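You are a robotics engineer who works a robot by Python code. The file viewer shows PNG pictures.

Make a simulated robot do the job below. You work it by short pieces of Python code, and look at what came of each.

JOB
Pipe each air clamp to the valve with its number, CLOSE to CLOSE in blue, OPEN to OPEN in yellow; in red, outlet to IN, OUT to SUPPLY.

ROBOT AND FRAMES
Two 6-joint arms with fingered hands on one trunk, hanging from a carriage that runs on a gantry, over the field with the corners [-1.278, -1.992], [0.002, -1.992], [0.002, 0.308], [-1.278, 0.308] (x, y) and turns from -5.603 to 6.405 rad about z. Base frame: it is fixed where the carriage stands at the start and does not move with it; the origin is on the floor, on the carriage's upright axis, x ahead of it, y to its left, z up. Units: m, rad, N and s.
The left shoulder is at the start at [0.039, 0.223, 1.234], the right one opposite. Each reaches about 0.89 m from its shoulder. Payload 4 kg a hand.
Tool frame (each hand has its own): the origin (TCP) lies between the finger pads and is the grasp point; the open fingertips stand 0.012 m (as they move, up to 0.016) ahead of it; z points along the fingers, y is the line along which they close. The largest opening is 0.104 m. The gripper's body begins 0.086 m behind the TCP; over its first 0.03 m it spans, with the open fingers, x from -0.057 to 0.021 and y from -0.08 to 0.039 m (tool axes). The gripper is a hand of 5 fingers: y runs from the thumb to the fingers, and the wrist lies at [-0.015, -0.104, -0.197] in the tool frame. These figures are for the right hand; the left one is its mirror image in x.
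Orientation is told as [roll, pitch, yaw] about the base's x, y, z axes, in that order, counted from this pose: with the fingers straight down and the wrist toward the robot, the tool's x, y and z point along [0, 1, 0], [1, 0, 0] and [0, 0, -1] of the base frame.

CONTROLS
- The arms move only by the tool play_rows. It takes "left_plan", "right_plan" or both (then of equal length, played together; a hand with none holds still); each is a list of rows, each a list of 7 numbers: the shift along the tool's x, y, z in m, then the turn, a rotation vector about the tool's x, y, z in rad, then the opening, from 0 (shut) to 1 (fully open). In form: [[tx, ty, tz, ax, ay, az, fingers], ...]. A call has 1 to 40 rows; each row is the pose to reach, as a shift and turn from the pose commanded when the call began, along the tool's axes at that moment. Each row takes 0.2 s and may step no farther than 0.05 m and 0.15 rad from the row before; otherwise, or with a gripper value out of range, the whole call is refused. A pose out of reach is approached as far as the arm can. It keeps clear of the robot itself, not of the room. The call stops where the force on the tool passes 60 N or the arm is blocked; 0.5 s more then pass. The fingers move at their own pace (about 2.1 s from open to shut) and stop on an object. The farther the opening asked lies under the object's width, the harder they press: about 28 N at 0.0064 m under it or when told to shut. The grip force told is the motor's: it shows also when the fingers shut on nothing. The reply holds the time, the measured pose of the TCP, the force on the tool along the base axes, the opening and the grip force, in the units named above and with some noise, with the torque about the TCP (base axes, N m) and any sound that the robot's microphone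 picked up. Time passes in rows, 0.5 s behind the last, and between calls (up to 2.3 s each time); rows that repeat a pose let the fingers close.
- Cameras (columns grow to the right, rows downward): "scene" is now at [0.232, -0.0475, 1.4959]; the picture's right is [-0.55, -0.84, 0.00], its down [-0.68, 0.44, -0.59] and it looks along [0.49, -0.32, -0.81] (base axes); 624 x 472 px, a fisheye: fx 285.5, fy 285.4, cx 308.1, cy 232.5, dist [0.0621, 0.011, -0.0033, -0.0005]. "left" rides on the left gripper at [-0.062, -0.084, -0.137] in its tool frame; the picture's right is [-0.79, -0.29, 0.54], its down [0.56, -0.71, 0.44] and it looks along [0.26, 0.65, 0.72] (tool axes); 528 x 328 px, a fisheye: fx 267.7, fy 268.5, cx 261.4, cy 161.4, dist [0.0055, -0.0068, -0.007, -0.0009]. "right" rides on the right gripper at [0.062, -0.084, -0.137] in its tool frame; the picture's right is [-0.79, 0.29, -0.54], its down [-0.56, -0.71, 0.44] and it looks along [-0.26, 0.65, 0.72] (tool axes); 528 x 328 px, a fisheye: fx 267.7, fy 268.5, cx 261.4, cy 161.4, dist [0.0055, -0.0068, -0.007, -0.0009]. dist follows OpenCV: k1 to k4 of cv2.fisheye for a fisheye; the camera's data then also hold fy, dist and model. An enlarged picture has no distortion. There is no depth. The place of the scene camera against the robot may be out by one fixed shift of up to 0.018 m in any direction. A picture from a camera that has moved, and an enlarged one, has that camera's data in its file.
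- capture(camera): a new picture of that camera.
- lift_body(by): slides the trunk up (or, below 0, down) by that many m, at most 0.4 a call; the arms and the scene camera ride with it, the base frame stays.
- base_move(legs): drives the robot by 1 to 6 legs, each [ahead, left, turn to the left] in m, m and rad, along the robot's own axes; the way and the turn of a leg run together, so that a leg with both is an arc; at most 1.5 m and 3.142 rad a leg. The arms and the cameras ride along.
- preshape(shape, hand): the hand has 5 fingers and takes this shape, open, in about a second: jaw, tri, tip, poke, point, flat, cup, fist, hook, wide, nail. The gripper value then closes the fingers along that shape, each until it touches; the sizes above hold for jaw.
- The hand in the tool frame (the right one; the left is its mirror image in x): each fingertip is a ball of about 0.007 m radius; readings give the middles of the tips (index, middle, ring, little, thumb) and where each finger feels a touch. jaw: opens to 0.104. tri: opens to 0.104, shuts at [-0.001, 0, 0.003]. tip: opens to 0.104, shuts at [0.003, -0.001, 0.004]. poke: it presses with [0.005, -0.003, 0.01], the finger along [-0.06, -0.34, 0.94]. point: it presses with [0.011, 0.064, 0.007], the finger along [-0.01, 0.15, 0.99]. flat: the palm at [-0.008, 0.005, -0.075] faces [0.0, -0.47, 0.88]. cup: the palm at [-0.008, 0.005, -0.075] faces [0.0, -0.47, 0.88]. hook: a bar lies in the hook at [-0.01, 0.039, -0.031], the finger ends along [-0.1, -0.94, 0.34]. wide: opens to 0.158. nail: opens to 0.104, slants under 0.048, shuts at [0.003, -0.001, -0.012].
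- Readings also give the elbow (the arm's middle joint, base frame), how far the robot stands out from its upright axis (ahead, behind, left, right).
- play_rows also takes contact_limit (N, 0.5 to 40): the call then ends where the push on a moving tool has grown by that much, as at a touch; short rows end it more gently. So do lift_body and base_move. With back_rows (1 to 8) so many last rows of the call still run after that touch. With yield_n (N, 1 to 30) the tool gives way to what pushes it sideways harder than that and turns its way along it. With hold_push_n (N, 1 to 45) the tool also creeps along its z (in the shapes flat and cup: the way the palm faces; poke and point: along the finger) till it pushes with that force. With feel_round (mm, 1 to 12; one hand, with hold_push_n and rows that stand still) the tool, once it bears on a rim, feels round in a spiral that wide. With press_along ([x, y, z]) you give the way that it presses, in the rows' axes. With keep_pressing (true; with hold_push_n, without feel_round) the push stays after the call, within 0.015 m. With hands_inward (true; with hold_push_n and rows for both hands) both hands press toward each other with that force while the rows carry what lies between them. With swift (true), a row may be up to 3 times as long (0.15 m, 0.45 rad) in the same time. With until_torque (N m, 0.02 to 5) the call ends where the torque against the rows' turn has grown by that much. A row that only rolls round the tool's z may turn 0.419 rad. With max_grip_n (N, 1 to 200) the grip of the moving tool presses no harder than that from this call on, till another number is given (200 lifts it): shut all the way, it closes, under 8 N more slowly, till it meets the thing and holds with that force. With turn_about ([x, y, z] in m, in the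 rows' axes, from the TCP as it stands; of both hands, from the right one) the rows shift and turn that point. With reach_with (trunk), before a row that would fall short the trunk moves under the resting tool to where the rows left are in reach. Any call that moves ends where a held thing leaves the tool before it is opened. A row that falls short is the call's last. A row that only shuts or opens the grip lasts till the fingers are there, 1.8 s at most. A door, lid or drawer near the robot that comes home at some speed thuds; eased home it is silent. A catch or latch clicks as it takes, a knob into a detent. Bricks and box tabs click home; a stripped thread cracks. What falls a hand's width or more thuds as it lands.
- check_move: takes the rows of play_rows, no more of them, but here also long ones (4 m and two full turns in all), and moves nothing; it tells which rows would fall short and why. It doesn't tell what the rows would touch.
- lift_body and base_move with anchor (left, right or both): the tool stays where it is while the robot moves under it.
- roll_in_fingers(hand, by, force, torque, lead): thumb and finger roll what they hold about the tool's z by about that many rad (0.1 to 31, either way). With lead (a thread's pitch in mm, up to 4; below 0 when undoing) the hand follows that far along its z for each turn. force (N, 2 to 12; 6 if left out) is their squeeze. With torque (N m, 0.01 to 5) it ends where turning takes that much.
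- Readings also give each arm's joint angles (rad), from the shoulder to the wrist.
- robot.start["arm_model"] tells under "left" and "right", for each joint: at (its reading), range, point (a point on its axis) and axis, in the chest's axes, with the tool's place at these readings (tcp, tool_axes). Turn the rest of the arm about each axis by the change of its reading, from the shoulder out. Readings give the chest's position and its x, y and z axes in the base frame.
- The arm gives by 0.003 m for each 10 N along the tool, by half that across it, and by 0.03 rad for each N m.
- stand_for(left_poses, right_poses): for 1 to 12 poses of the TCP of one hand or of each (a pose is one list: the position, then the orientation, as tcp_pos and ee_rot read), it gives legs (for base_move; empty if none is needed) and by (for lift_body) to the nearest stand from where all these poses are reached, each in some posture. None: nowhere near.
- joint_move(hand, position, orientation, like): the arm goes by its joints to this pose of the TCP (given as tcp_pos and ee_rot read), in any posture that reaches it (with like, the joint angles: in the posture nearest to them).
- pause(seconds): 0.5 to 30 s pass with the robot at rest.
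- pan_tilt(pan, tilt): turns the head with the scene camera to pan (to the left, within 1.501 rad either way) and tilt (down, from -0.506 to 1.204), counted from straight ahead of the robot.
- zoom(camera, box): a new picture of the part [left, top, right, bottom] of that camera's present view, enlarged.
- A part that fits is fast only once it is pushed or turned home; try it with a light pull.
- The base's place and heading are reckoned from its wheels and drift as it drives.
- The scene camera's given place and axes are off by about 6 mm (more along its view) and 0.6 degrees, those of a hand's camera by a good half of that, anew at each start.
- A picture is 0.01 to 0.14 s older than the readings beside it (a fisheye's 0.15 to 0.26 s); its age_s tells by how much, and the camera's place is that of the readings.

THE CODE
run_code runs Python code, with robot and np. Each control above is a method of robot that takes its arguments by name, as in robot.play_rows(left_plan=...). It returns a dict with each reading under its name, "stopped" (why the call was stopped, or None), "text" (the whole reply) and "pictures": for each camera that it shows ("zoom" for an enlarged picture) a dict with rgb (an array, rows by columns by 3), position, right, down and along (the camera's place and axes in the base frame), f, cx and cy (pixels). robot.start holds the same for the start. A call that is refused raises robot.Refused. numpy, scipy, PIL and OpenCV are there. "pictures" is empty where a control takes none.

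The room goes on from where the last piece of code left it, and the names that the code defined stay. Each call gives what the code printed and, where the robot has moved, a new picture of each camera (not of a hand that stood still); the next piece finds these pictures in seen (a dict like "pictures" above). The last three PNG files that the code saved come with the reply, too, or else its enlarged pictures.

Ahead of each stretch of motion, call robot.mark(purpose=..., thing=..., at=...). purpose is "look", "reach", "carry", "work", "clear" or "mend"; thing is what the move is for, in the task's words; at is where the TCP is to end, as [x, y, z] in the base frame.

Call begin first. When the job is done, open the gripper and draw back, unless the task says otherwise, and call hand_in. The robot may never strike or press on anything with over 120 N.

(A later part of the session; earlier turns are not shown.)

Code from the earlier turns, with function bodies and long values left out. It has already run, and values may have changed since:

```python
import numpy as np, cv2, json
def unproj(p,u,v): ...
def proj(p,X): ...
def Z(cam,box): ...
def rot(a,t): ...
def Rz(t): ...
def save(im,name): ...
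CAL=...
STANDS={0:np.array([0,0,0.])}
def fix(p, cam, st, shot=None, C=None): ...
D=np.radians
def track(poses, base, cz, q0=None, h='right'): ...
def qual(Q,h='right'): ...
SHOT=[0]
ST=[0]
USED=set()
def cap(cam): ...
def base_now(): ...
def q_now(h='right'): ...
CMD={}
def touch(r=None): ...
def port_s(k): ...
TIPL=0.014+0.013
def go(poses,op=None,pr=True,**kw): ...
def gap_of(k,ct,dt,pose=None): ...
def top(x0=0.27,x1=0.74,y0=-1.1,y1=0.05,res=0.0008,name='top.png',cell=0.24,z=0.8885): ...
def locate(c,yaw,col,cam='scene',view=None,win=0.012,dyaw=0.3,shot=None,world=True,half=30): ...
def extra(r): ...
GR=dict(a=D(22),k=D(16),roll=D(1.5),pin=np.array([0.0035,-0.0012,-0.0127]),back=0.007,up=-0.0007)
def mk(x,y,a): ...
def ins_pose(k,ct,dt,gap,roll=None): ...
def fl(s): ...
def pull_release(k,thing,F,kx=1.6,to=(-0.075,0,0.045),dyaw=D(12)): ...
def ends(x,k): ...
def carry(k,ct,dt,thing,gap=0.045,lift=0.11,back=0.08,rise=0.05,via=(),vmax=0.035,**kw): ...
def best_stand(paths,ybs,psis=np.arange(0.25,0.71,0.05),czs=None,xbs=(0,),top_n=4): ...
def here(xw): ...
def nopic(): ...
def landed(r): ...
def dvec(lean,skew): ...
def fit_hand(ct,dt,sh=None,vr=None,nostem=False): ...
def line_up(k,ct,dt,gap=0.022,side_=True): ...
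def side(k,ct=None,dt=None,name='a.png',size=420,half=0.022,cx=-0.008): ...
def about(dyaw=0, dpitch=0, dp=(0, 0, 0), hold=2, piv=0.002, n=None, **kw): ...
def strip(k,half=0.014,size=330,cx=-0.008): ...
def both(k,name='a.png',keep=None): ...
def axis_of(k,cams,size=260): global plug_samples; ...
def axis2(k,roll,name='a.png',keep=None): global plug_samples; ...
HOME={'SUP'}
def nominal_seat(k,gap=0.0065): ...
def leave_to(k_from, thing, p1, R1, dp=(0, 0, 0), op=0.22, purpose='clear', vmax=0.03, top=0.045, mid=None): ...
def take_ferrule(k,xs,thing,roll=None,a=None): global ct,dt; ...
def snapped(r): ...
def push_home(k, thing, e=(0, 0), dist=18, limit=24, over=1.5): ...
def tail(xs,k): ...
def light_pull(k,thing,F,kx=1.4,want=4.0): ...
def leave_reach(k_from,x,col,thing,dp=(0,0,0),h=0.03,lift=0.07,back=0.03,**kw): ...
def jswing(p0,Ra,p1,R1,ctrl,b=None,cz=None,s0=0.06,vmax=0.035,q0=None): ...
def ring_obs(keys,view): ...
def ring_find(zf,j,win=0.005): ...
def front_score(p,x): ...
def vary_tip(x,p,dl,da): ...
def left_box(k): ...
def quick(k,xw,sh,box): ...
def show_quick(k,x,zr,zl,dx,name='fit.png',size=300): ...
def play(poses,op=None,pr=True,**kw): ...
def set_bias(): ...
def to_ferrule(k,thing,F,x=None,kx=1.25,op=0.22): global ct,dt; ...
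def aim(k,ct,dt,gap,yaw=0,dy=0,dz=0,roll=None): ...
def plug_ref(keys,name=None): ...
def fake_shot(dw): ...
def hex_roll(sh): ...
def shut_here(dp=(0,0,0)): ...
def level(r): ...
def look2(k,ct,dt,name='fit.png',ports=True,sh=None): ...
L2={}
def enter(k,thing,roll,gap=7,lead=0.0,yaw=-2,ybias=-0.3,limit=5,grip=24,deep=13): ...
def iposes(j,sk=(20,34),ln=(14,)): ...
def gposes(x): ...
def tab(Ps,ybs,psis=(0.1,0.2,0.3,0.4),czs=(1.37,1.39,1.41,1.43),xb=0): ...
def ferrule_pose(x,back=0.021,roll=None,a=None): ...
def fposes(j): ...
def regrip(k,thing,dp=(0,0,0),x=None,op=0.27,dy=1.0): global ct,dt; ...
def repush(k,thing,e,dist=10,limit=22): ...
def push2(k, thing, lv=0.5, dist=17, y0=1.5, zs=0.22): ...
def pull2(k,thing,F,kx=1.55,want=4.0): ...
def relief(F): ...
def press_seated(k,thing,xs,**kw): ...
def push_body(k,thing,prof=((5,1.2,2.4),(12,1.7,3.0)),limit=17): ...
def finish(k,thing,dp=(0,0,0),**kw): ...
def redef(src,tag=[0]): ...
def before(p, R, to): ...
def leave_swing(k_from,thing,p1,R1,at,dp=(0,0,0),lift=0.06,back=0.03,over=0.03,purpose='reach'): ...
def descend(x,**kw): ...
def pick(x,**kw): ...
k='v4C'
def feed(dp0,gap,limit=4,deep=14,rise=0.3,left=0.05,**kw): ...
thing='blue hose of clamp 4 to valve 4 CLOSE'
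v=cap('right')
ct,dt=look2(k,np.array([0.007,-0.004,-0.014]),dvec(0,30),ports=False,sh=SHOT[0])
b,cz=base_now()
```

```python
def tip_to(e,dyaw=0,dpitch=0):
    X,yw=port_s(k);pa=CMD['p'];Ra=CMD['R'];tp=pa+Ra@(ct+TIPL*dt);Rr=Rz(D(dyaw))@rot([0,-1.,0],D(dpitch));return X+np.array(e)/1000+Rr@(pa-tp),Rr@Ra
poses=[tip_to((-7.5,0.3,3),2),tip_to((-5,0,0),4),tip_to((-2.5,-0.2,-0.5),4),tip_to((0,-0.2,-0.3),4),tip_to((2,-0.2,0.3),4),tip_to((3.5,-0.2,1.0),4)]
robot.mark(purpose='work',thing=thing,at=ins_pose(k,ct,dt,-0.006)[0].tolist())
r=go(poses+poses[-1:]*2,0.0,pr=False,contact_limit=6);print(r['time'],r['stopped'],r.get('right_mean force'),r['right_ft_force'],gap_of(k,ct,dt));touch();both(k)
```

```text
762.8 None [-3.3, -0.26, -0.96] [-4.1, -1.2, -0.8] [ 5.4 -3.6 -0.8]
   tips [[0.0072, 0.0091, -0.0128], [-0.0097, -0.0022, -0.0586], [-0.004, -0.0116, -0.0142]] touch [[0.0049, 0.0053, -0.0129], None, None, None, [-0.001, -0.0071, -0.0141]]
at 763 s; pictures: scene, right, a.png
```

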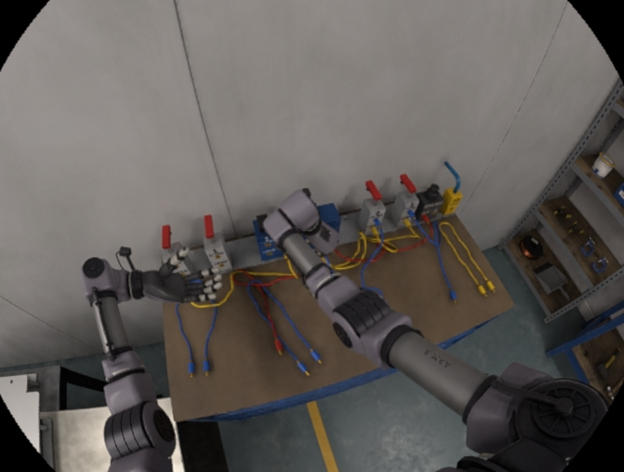

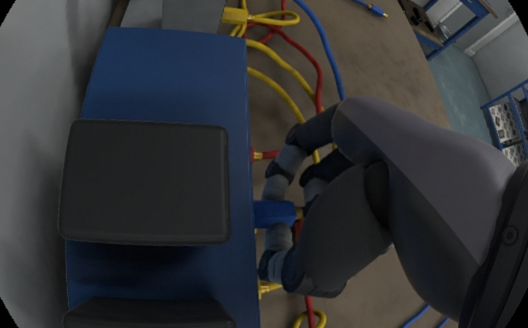

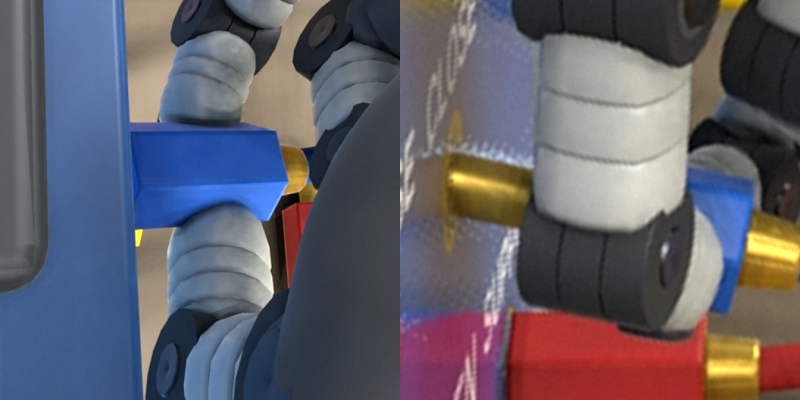

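```python
def steps(ds,op=0.0,hold=2,**kw):
    pa=CMD['p'].copy();Rn=CMD['R'].copy();P=[(pa+np.array(d)/1000,Rn) for d in ds]
    r=go(P+P[-1:]*hold,op,pr=False,**kw);F=np.array(r.get('right_mean force',r['right_ft_force']));print('t',r['time'],r['stopped'] or '','F',F,gap_of(k,ct,dt),extra(r));return F
F=steps([(0.7,0.2,2.2),(1.6,0.4,4.4),(3,0.5,6.4),(4.7,0.6,7.6),(6.5,0.7,8.3)]);touch();both(k)
```

```text
t 764.2  F [-5.32 -1.83 -3.06] [ 9.5 -3.6  5.4] []
   tips [[0.0072, 0.0091, -0.0128], [-0.0097, -0.0022, -0.0586], [-0.004, -0.0116, -0.0142]] touch [[0.0044, 0.0063, -0.0122], None, None, None, [-0.0011, -0.0081, -0.0136]]
at 764 s; pictures: scene, right, a.png
```

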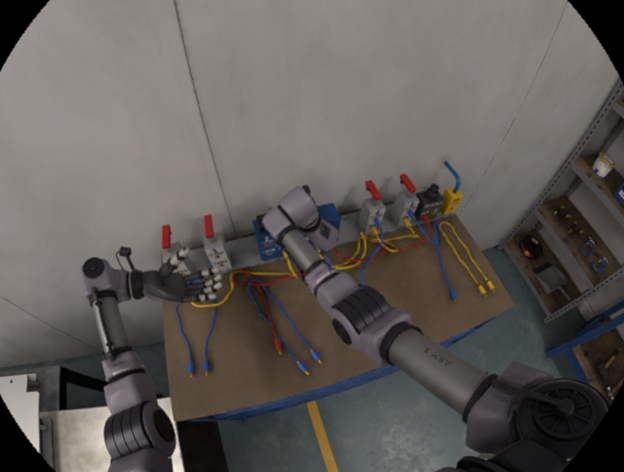

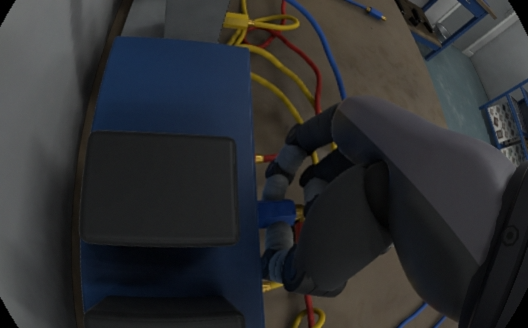

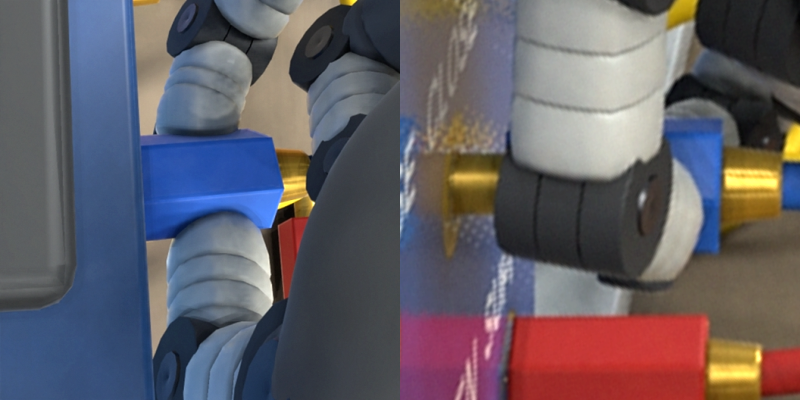

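```python
r=regrip(k,thing,dp=(1.2,0.2,-0.5),x=nominal_seat(k,0.0068)+[0,0,-0.001,0,0,0],op=0.26);both(k)
```

```text
t 766.9  F [-0.2, 0.3, -0.5] None tip [ 9.5 -2.8 -2.7] []
at 767 s; pictures: scene, right, a.png
```

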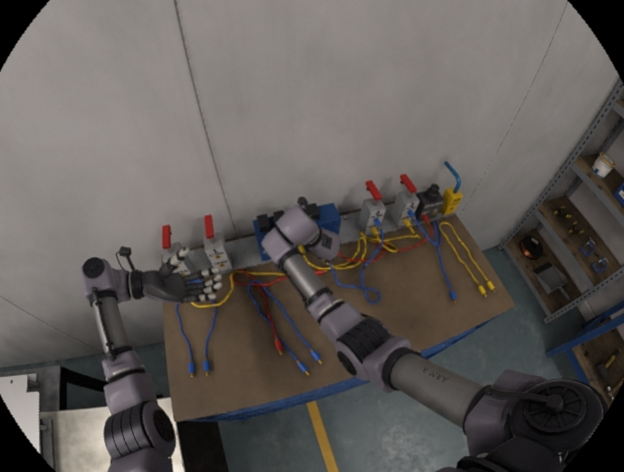

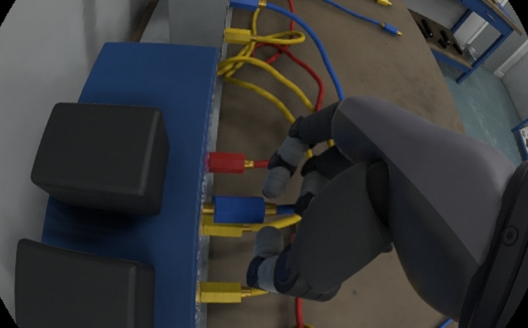

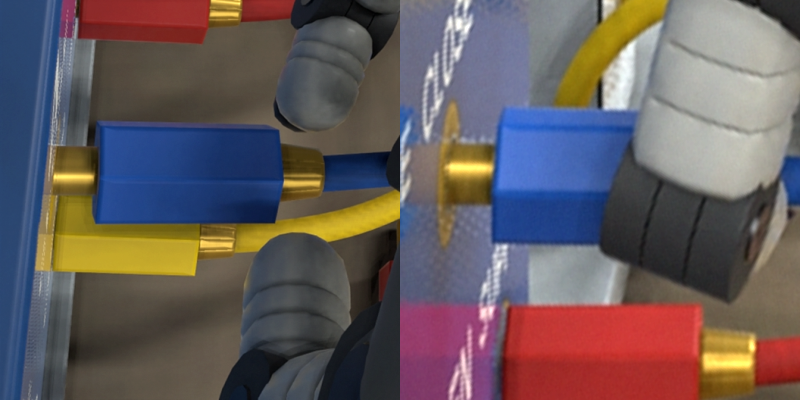

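```python
F=finish(k,thing,dp=(-1.5,0,0.3),y0=1.3,zs=0.2,dist=17.5)
```

```text
shut t 768.8 F [-0.7, -1.2, -0.5] w 0.0037 grip 28.3
   tips [[0.0059, 0.006, -0.0133], [-0.0097, -0.0037, -0.0542], [0.0003, -0.01, -0.0144]] touch [[0.0064, 0.002, -0.0115], None, None, None, [0.0028, -0.0061, -0.0119]]
level 2.149999999999999
at 769 s; pictures: scene, right, a.png
```

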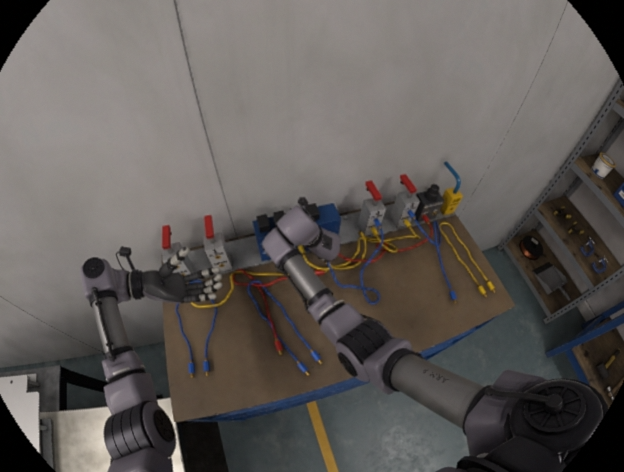

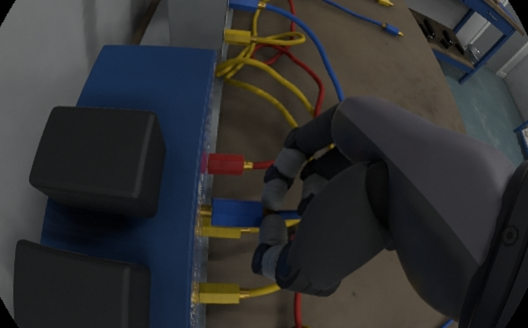

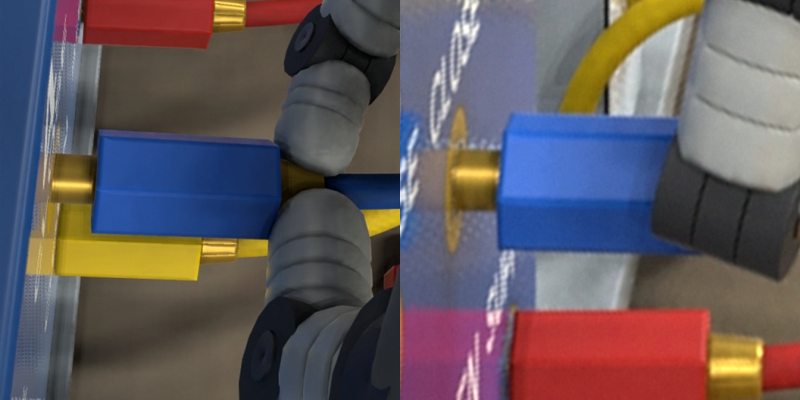

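```python
def reshut(dp):
    p=CMD['p']+np.array(dp)/1000;Rn=CMD['R'].copy();r=play([(CMD['p'].copy(),Rn),(p,Rn),(p,Rn),(p,Rn)],[0.12,0.12,0,0],pr=False);print('shut t',r['time'],'F',r['right_ft_force'],'w',r['right_width'],'grip',r['right_grip_force']);touch();return r
r=reshut((0,0,-2.2));lv=level(r);print('level',lv)
if lv is not None and abs(lv)<1.8:
    F=push2(k,thing,lv-1.2,y0=1.3,zs=0.2,dist=17.5)
    if k in HOME:F=pull2(k,thing,F)
both(k)
```

```text
shut t 771.1 F [0.5, -1.3, 0.8] w 0.0038 grip 28.3
   tips [[0.0059, 0.006, -0.0133], [-0.0098, -0.003, -0.0566], [0.0002, -0.0084, -0.0151]] touch [[0.0066, 0.003, -0.0147], None, None, None, [0.0034, -0.0045, -0.0158]]
level -1.0500000000000005
push t 773.2  from [ 4.7  0.  -2.9] F [-16.28  -2.55  -1.98] grip 28.1 tip [16.2 -0.9 -3.3] ['heard: snap']
glide [-13.1  -2.3  -3.9] t 774.5 F [3.4  0.82 0.  ] grip 28.0 tip [14.8  0.1 -2.9]
at 775 s; pictures: scene, right, a.png
```

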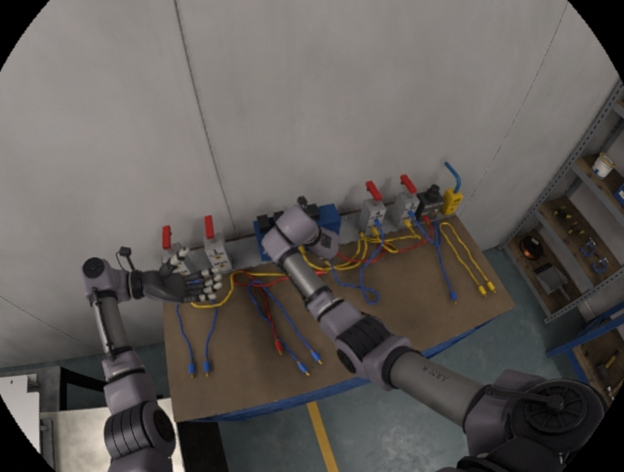

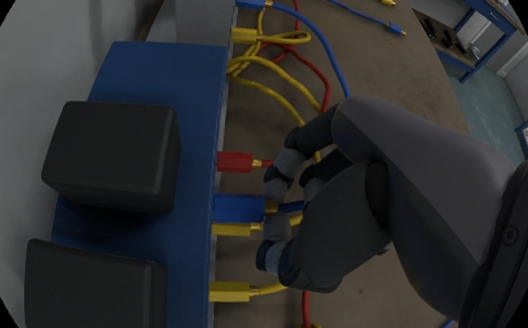

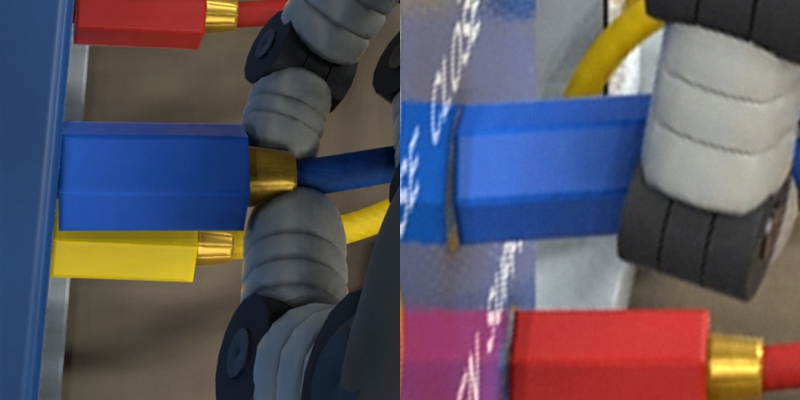

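```python
def finish(k,thing,dp=(0,0,0),z0=0.0,**kw):
    r=shut_here(dp);lv=level(r);print('level',lv);F=None
    if lv is not None and abs(lv)<2.4:
        F=push2(k,thing,0.7*lv+z0,**kw)
        if k in HOME:F=pull2(k,thing,F)
    both(k);return F
GR.update(a=D(18),back=0.009)
x1,z=locate(np.array([0.4117,-0.86]),D(168),'b',win=0.015);x1[3]%=2*np.pi;b,cz=base_now();print(qual(track(gposes(x1),b,cz)))
assert z is not None and abs(x1[0]-0.4117)<0.01
x1=leave_reach('v4C',x1,'b','blue hose of clamp 3',dp=relief(F),lift=0.06)
```

```text
plug scene [ 0.412  -0.8603  0.8883] yaw 167.6 pitch 0.1 inl 0.93 score 1.21
(np.float64(0.62), 0.24)
rows 30 qual (np.float64(0.35), 0.21)
[[0.674, -0.483, 0.969], [0.65, -0.496, 0.998], [0.627, -0.519, 1.006], [0.604, -0.545, 1.009], [0.582, -0.576, 1.009], [0.558, -0.611, 1.007], [0.532, -0.653, 1.002], [0.502, -0.704, 0.994], [0.462, -0.778, 0.975], [0.424, -0.854, 0.927]]
t 781.5  F [0.0, -0.1, 0.4] []
   camera pose - aim mm [ 1.7 -1.5  1.3] [-4.4  6.  -1.2]
plug right [ 0.4111 -0.8605  0.8882] yaw 167.7 pitch -0.8 inl 0.75 score 1.34
   vs scene mm [-0.9 -0.2 -0.1] deg 0.0
at 781 s; pictures: scene, right, fit.png
```

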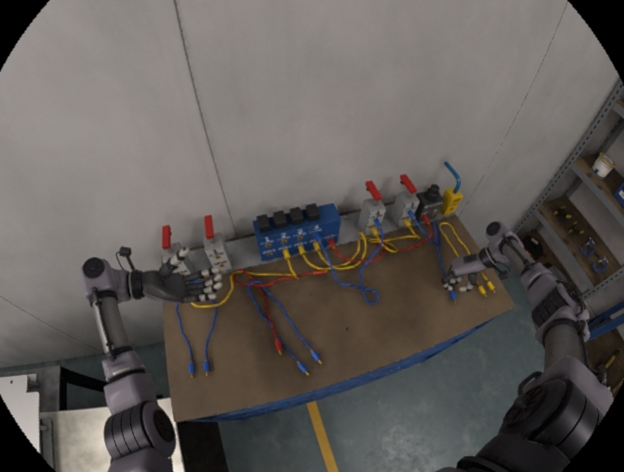

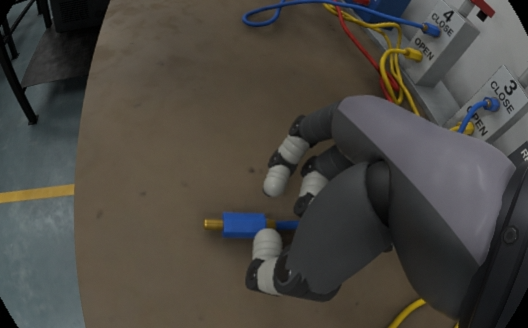

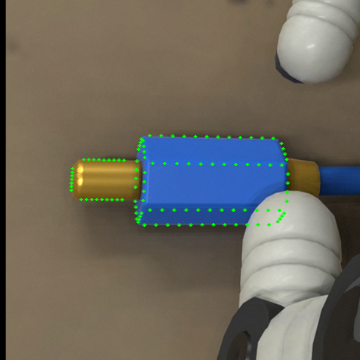

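```python
r=pick(x1)
```

```text
t 783.3  tcp [0.4201, -0.861, 0.8738] aim [ 0.4194 -0.8623  0.872 ] mean F [-2.22, 2.37, 7.11] T [0.11, -0.09, 0.04]
   tips [[0.007, 0.0162, -0.0133], [-0.0097, -0.0029, -0.0469], [0.0011, -0.0192, -0.0127]] touch [[0.0041, 0.0217, -0.0066], None, None, None, None]
landed True
t 784.5  tcp [0.4233, -0.8636, 0.8744] F [1.3, 2.8, 5.0] [0.35, 2.55, 8.53] w 0.0145 grip 27.7 []
   tips [[0.0064, 0.01, -0.0154], [-0.0097, -0.0032, -0.0504], [-0.0001, -0.0125, -0.0149]] touch [[0.0053, 0.0082, -0.0129], None, None, None, [0.0018, -0.0079, -0.0159]]
at 784 s; pictures: scene, right, r.png
```

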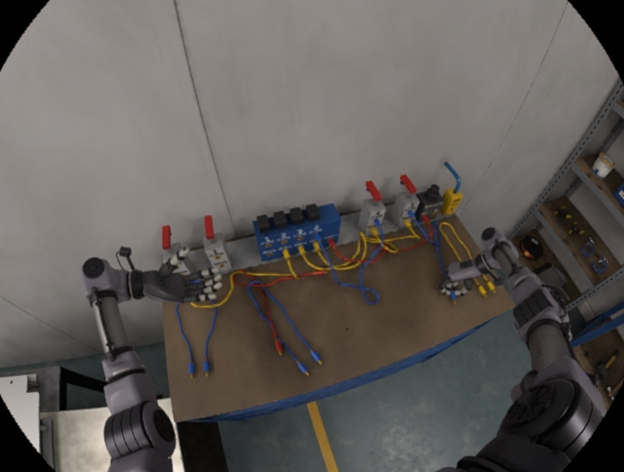

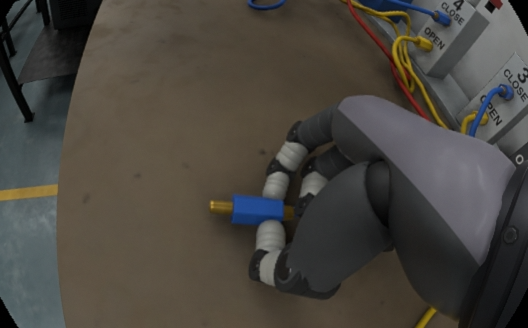

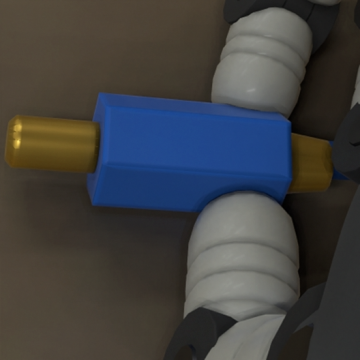

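```python
k='v3C';thing='blue hose of clamp 3 to valve 3 CLOSE';dt=dvec(15,27);ct=np.array([0.0032,-0.0013,-0.0127])+dt*0.009;PIT=D(2)
r=carry(k,ct,dt,thing,gap=0.030,lift=0.13,back=0.09,rise=0.07,max_grip_n=200);touch()
ct,dt=look2(k,ct,dt);set_bias()
```

```text
carry rows [(32, (np.float64(0.23), 0.24)), (26, (-9, 9))]
t 791.4  F [-0.2, -0.1, -0.9] w 0.0084 grip 12.7 []
   tips [[0.0067, 0.009, -0.0117], [-0.0099, -0.0015, -0.0591], [-0.0017, -0.0121, -0.0139]] touch [[0.005, 0.0067, -0.0125], None, None, None, [0.0001, -0.0073, -0.0136]]
pnp ['v2C', 'v3C'] shift mm [-1.2  1.6  0.8] rms 0.17
held [10.5 -5.8 -8.8] lean 18.6 skew 30.9 low by 0.8 | tip rel port [-31.    3.   -0.1] reading [-30.5   2.   -0.8] yaw,pitch [ 4.4 -0.6] | scores right 0.80 left 0.84 ring 0.36 [-1. 12.] dl 0.1 dx 0.0
   aim minus true, mm [ 1.4 -1.6 -0.9]
at 791 s; pictures: scene, right, fit.png
```

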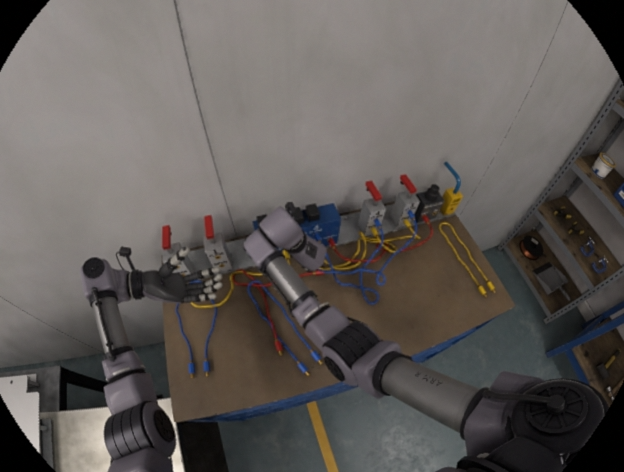

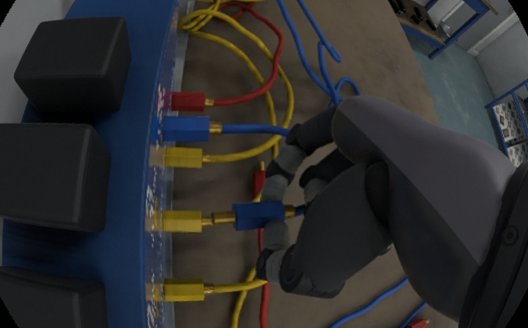

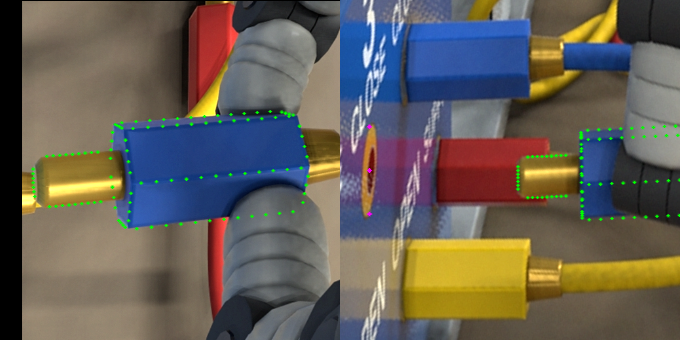

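```python
PIT=D(1);r=enter(k,thing,L2['x'][5],yaw=-2.5,grip=200,limit=8,deep=11.5);touch();both(k)
```

```text
t 792.5 quick: tip [-7.   1.1  0.8] yaw,pitch [-2.1  1. ] scores [0.73 0.79 0.2  0.8 ]
feed t 794.6 stopped in row 8 ( of 10 F [-2.9, -1.3, -0.5] grip 28.7 tip [ 1.8 -3.7 -2.7] []
   tips [[0.0067, 0.009, -0.0117], [-0.0099, -0.0015, -0.0591], [-0.0027, -0.0097, -0.0143]] touch [[0.0048, 0.0073, -0.0122], None, None, None, [0.0002, -0.0056, -0.0137]]
at 795 s; pictures: scene, right, fit.png, a.png
```

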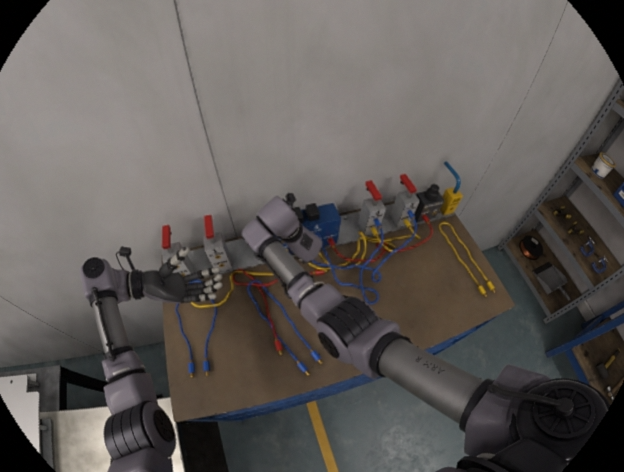

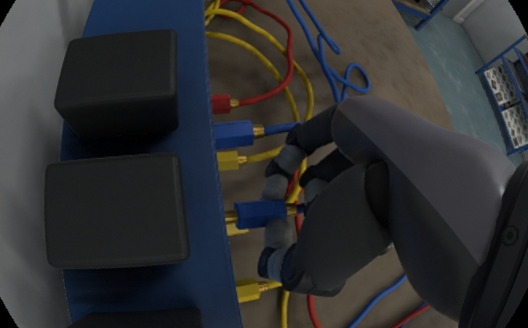

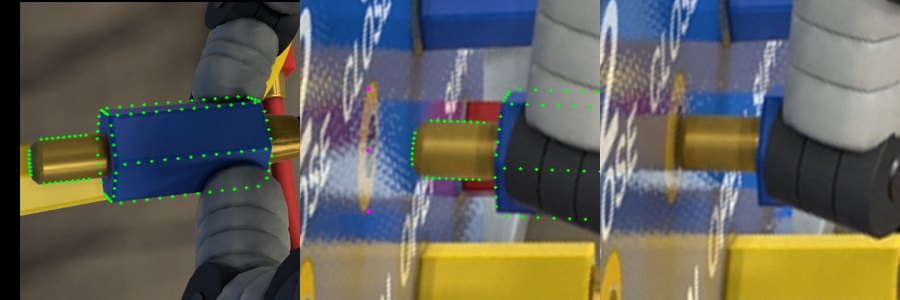

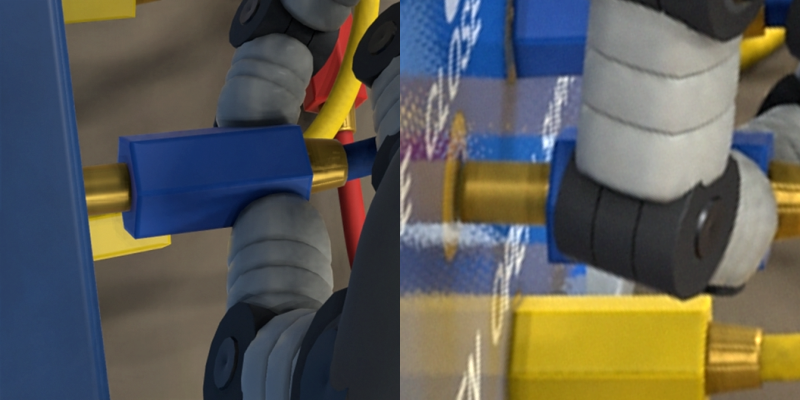

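```python
pc,Rc=CMD['p'].copy(),CMD['R'].copy();c_,d_=look2(k,ct,dt,ports=False,sh=SHOT[0]);print((CMD['p']-pc)*1000);CMD['p'],CMD['R']=pc,Rc
plug_ref(['v2O','v4C','SUP'])
```

```text
held [ 4.  -1.  -9.2] lean 8.2 skew 33.3 low by 3.5 | tip rel port [-5.7 -0.5  0.2] reading [-6.5 -3.4 -0.2] yaw,pitch [-2.  11.6] | scores right 0.50 left 0.49 ring 0.16 [-1.  8.] dl -8.0 dx 2.5
[-0.0421  0.7232 -1.2637]
v2O score 0.27 [ 2.5 -0.8 -0. ] yaw 0.7
v4C score 0.32 [-4.3 -0.6  0. ] yaw 2.8
SUP score 0.31 [ 2.2 -0.2 -0. ] yaw 1.1
at 795 s; pictures: fit.png, ref.png
```

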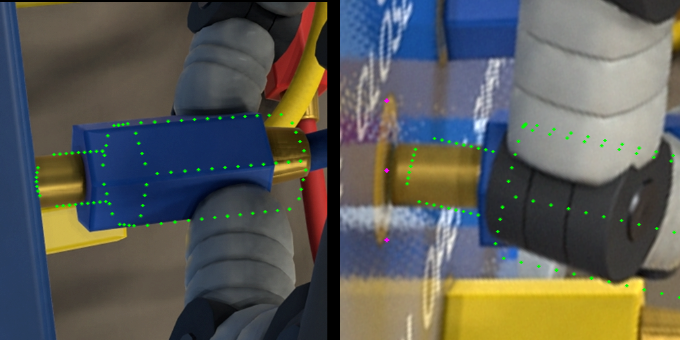

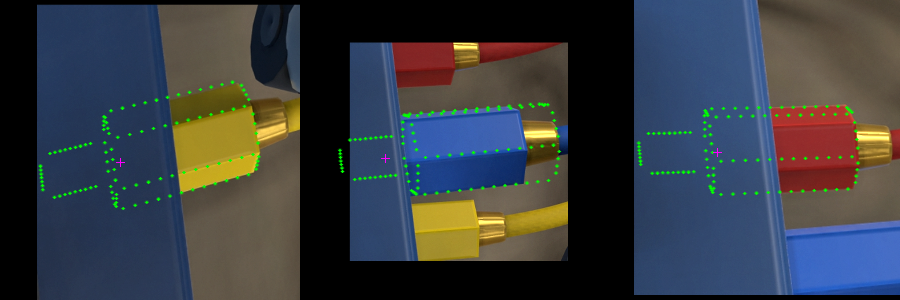

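```python
F=steps([(-2.2,0.2,0),(-2.2,1.3,1.0),(-0.5,1.4,1.1),(1.5,1.4,1.3),(3.5,1.5,1.9)]);touch();both(k)
```

```text
t 796.2  F [-3.32 -0.3  -0.37] [ 4.8 -2.9 -1.1] []
   tips [[0.0067, 0.009, -0.0117], [-0.0099, -0.0015, -0.0591], [-0.0027, -0.0113, -0.0145]] touch [[0.0048, 0.0072, -0.0115], None, None, None, [0.0006, -0.0067, -0.0137]]
at 796 s; pictures: scene, right, a.png
```

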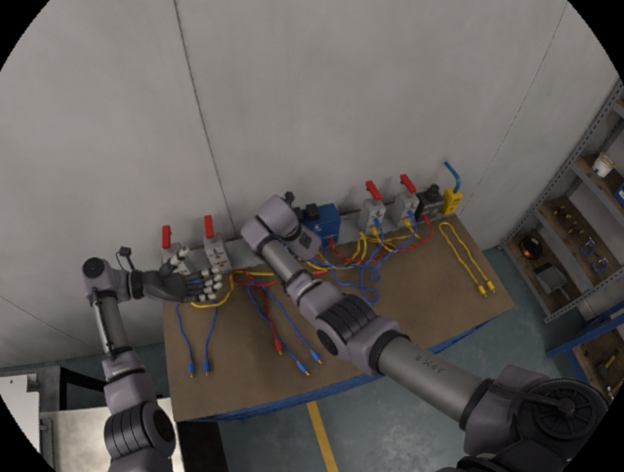

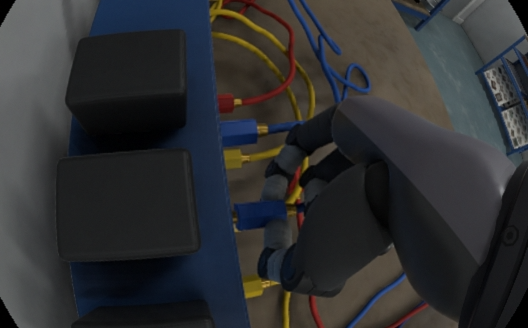

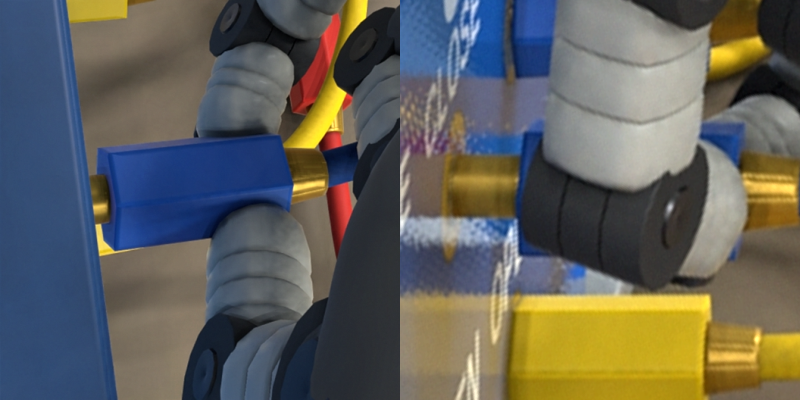

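```python
F=steps([(2,0.4,0.8),(4.3,0.8,1.5)]);both(k)
```

```text
t 797.4  F [-4.21 -1.56 -0.93] [ 9.2 -1.7  0.2] []
at 797 s; pictures: scene, right, a.png
```

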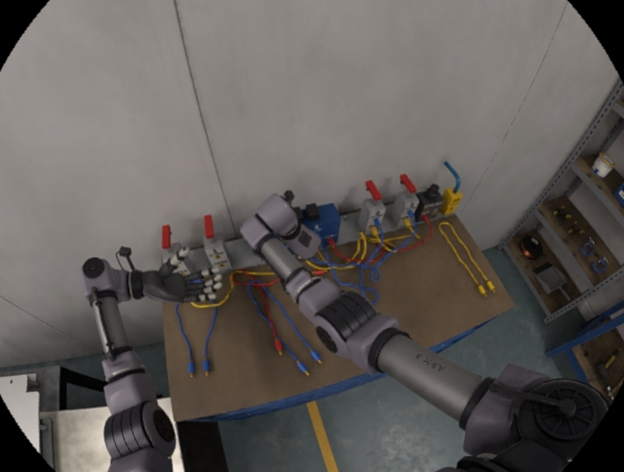

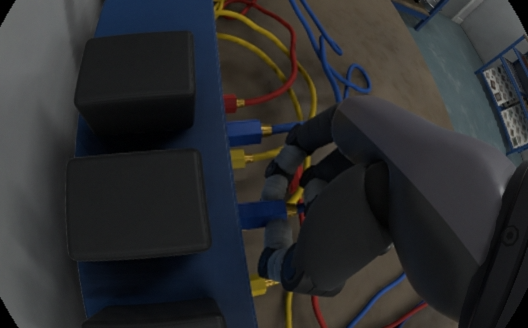

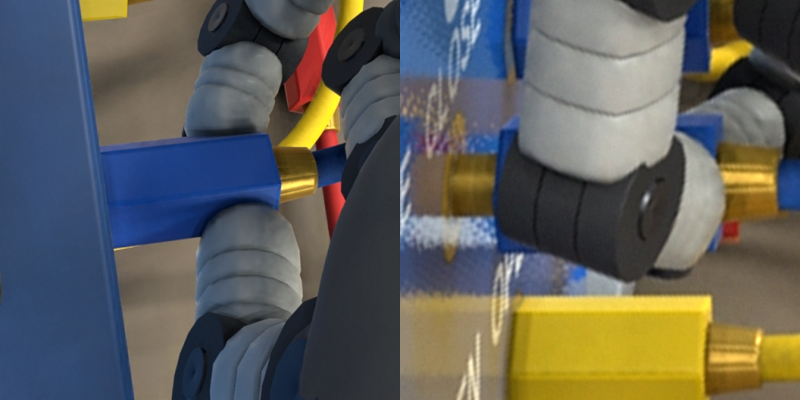

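```python
r=regrip(k,thing,dp=(0,0,0),x=nominal_seat(k,0.0072)+[0,-0.001,-0.0012,0,0,0],op=0.26);both(k)
```

```text
t 800.5  F [-0.4, -0.4, -1.0] None tip [ 7.2 -3.3 -1.6] []
at 801 s; pictures: scene, right, a.png
```

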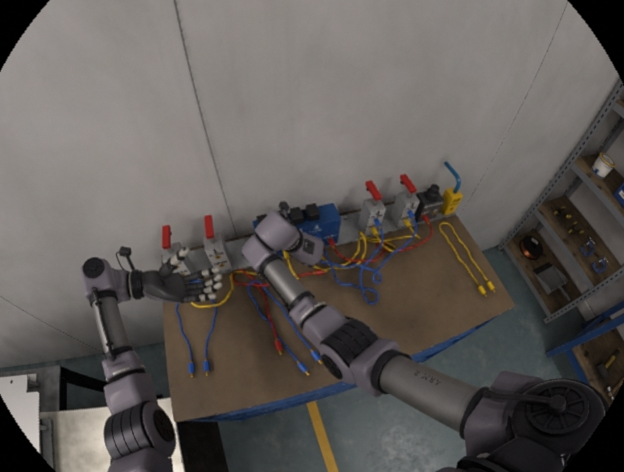

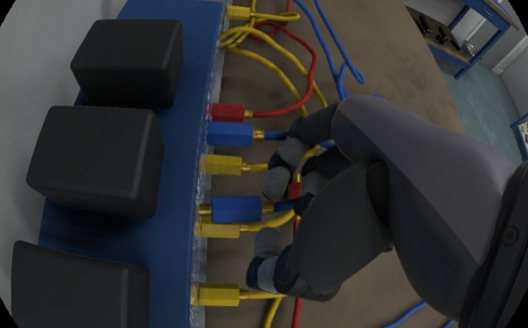

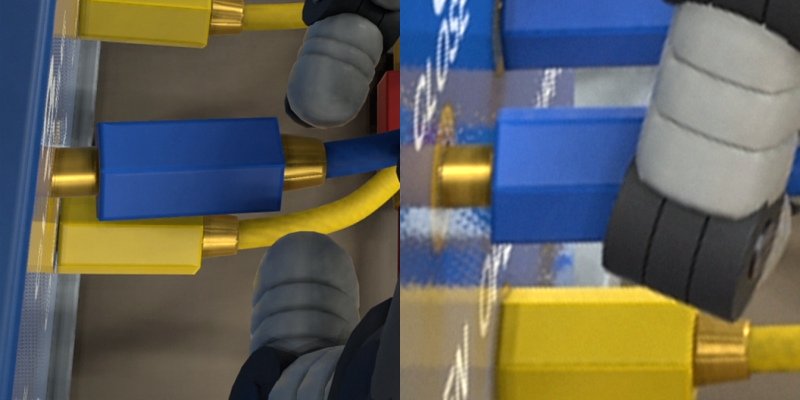

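```python
F=finish(k,thing,dp=(-0.3,-0.8,0.3),y0=2.0,zs=0.2,dist=17.5,z0=-0.4)
```

```text
shut t 802.3 F [0.1, -0.5, -0.4] w 0.0048 grip 13.3
   tips [[0.0064, 0.0102, -0.0122], [-0.0102, -0.004, -0.0476], [-0.0001, -0.009, -0.0122]] touch [[0.0062, 0.0046, -0.0131], None, None, None, [0.0037, -0.003, -0.0132]]
level -0.9499999999999995
push t 804.4  from [ 5.5 -1.8 -0.9] F [-13.43  -2.56  -2.78] grip 28.0 tip [17.1  0.5 -4. ] ['heard: snap']
glide [-11.2  -2.1  -3.8] t 805.7 F [3.75 0.12 0.12] grip 28.3 tip [15.2 -1.  -4.2]
at 806 s; pictures: scene, right, a.png
```

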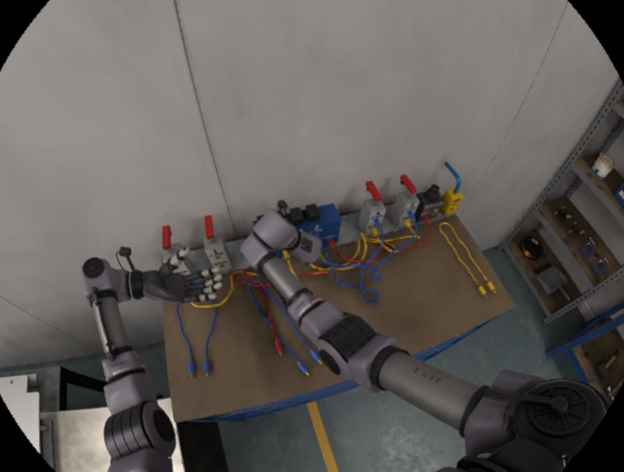

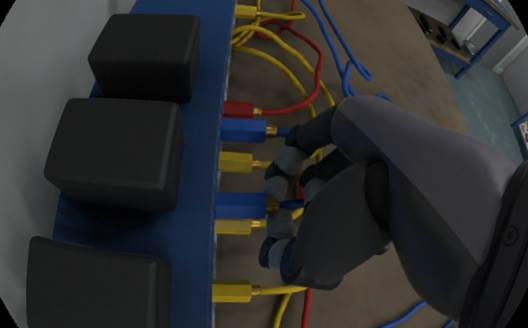

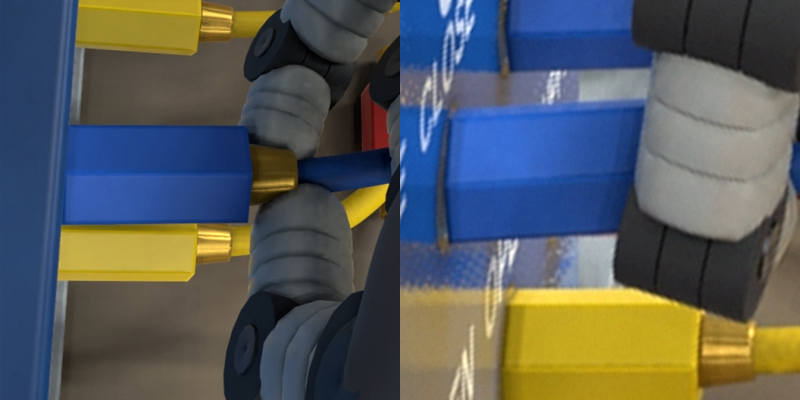

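```python
USED.add('v3C');top(0.29,0.74,-0.55,0.06,res=0.0007)
ybs=np.arange(-0.04,0.25,0.04);print(ybs)
for n_,Ps in (('c2O',[fposes('c2O')]),('c2C',iposes('c2C',sk=(20,30),ln=(11,16))+[fposes('c2C')]),('BA',[gposes(mk(0.425,-0.083,175)),gposes(mk(0.429,-0.039,175))]),('RA',[gposes(mk(0.43,-0.29,180))])):
    print(n_);tab(Ps,ybs,psis=(0.2,0.25,0.3,0.35),czs=(1.40,1.42,1.44))
print(HOME)
```

```text
[-0.04  0.    0.04  0.08  0.12  0.16  0.2   0.24]
c2O
0.20  . . 2 4 5 6 7 7 |  . . . 4 5 6 8 8 |  . . . . 5 6 8 9
0.25  . 1 3 5 6 6 6 6 |  . . 3 5 6 7 7 8 |  . . . 5 6 7 9 9
0.30  . 3 4 6 6 5 6 6 |  . 3 4 6 7 7 7 7 |  . . 4 6 7 8 8 8
0.35  3 4 5 5 5 5 5 5 |  . 4 5 6 6 6 6 6 |  . 3 5 7 7 7 7 7
c2C
0.20  . . . . 3 3 3 3 |  . . . . . 4 4 4 |  . . . . . . 0 1
0.25  . . . 2 2 2 2 2 |  . . . 3 3 3 3 3 |  . . . . 3 4 4 4
0.30  . . 2 1 1 1 1 1 |  . . 3 2 2 2 2 2 |  . . . 4 3 3 3 4
0.35  . 1 1 1 0 0 0 1 |  . 3 2 2 1 1 1 2 |  . . 3 3 3 3 3 3
BA
0.20  3 5 5 6 7 8 9 9 |  3 5 6 7 8 9 9 9 |  3 5 7 8 8 9 9 9
0.25  4 6 6 7 8 9 9 9 |  4 6 7 8 9 9 9 9 |  4 6 8 9 9 9 9 9
0.30  5 6 7 8 9 9 9 9 |  5 7 8 9 9 9 9 9 |  5 8 9 9 9 9 9 9
0.35  6 7 8 9 9 9 9 9 |  6 8 9 9 9 9 9 9 |  7 9 9 9 9 9 9 9
RA
0.20  9 9 9 9 9 9 8 1 |  9 9 9 9 9 9 7 . |  9 9 9 9 9 9 4 .
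0.25  9 9 9 9 9 9 9 3 |  9 9 9 9 9 9 8 . |  9 9 9 9 9 9 5 .
0.30  9 9 9 9 9 9 9 4 |  9 9 9 9 9 9 8 . |  9 9 9 9 9 9 6 .
0.35  9 9 9 9 9 9 9 5 |  9 9 9 9 9 9 8 . |  9 9 9 9 9 9 6 .
{'v4O', 'c4O', 'v4C', 'v3C', 'OUT', 'v2O', 'SUP', 'v3O', 'c4C', 'c3C', 'c3O'}
at 806 s; pictures: top.png
```

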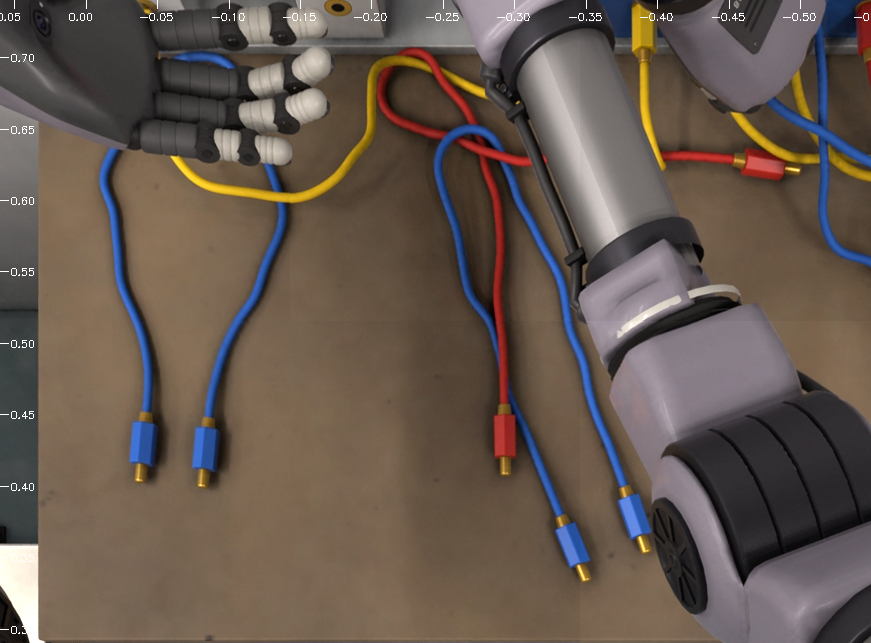

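```python
print(STANDS)
s=cap('scene');v=fix(s,'scene',ST[0]);im=s['rgb'].copy()
for y in(0.2,0.4,0.6):
    for x in(0.2,0.45,0.7):
        for z in(1.1,):
            u=proj(v,np.array([x,y,z]));print(x,y,np.round(u));cv2.circle(im,(int(u[0]),int(u[1])),3,(0,255,0),-1)
save(im,'s.png');save(cap('right')['rgb'],'r.png')
```

```text
{0: array([0., 0., 0.]), 1: array([-0.0041,  0.0778,  0.282 ]), 2: array([-0.0003, -0.0051,  0.317 ]), 3: array([-0.0011, -0.0082,  0.551 ]), 4: array([-0.0172, -0.4999,  0.315 ]), 5: array([-0.0023, -0.2124,  0.201 ]), 6: array([-0.003 , -0.4598,  0.201 ]), 7: array([-0.0031, -0.3314,  0.289 ])}
0.2 0.2 [ 72. 468.]
0.45 0.2 [ 70. 356.]
0.7 0.2 [ 80. 267.]
0.2 0.4 [ 10. 466.]
0.45 0.4 [ 13. 364.]
0.7 0.4 [ 28. 281.]
0.2 0.6 [-36. 460.]
0.45 0.6 [-30. 369.]
0.7 0.6 [-13. 292.]
at 806 s; pictures: s.png, r.png
```

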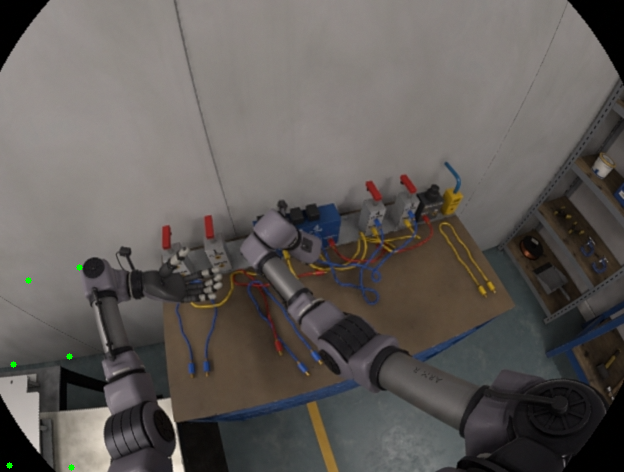

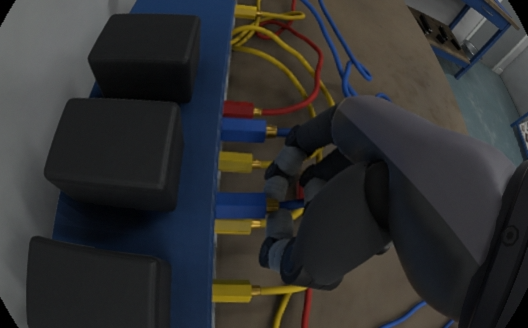

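```python
p0_=robot.start['pictures'];print(p0_.keys());save(p0_['scene']['rgb'],'s0.png');save(p0_['left']['rgb'],'l0.png');zz=Z('scene',[0,330,142,472]);save(zz['rgb'],'z.png');print({a:np.round(p0_['left'][a],2) for a in('position','along')})
```

```text
dict_keys(['scene', 'right', 'left'])
{'position': array([0.51, 0.36, 1.29]), 'along': array([ 0.65,  0.26, -0.72])}
at 806 s; pictures: s0.png, l0.png, z.png
```

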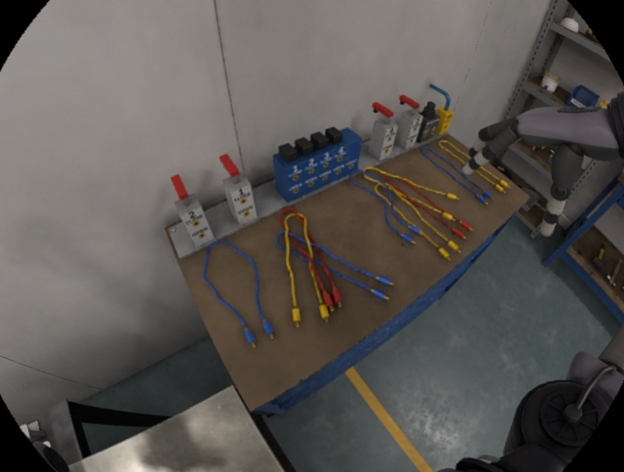

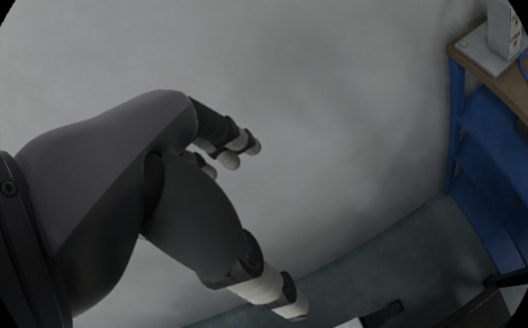

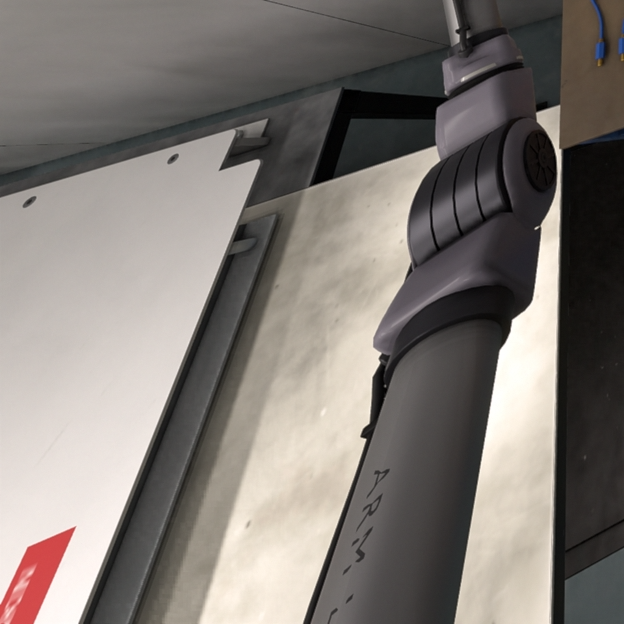

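```python
def tri(rays):
    A=np.zeros((3,3));b_=np.zeros(3)
    for o,d in rays:d=d/np.linalg.norm(d);M=np.eye(3)-np.outer(d,d);A+=M;b_+=M@o
    X=np.linalg.solve(A,b_);return X,[np.linalg.norm(np.cross(X-o,d/np.linalg.norm(d))) for o,d in rays]
print(tri([unproj(zz,235,128),unproj(p0_['scene'],37,422)]))
print(tri([unproj(zz,235,128),unproj(p0_['left'],358,318)]))
print('dark corner',tri([unproj(zz,343,90),unproj(p0_['scene'],68,402)]))
nopic()
```

```text
(array([0.4302, 0.4079, 1.0461]), [np.float64(0.010851791520725042), np.float64(0.010851791520724957)])
(array([0.4817, 0.4416, 1.0162]), [np.float64(0.03504979630398804), np.float64(0.03504979630398798)])
dark corner (array([0.5086, 0.4587, 0.8651]), [np.float64(0.00044683380824152134), np.float64(0.0004468338082415448)])
at 806 s; pictures: n.png
```

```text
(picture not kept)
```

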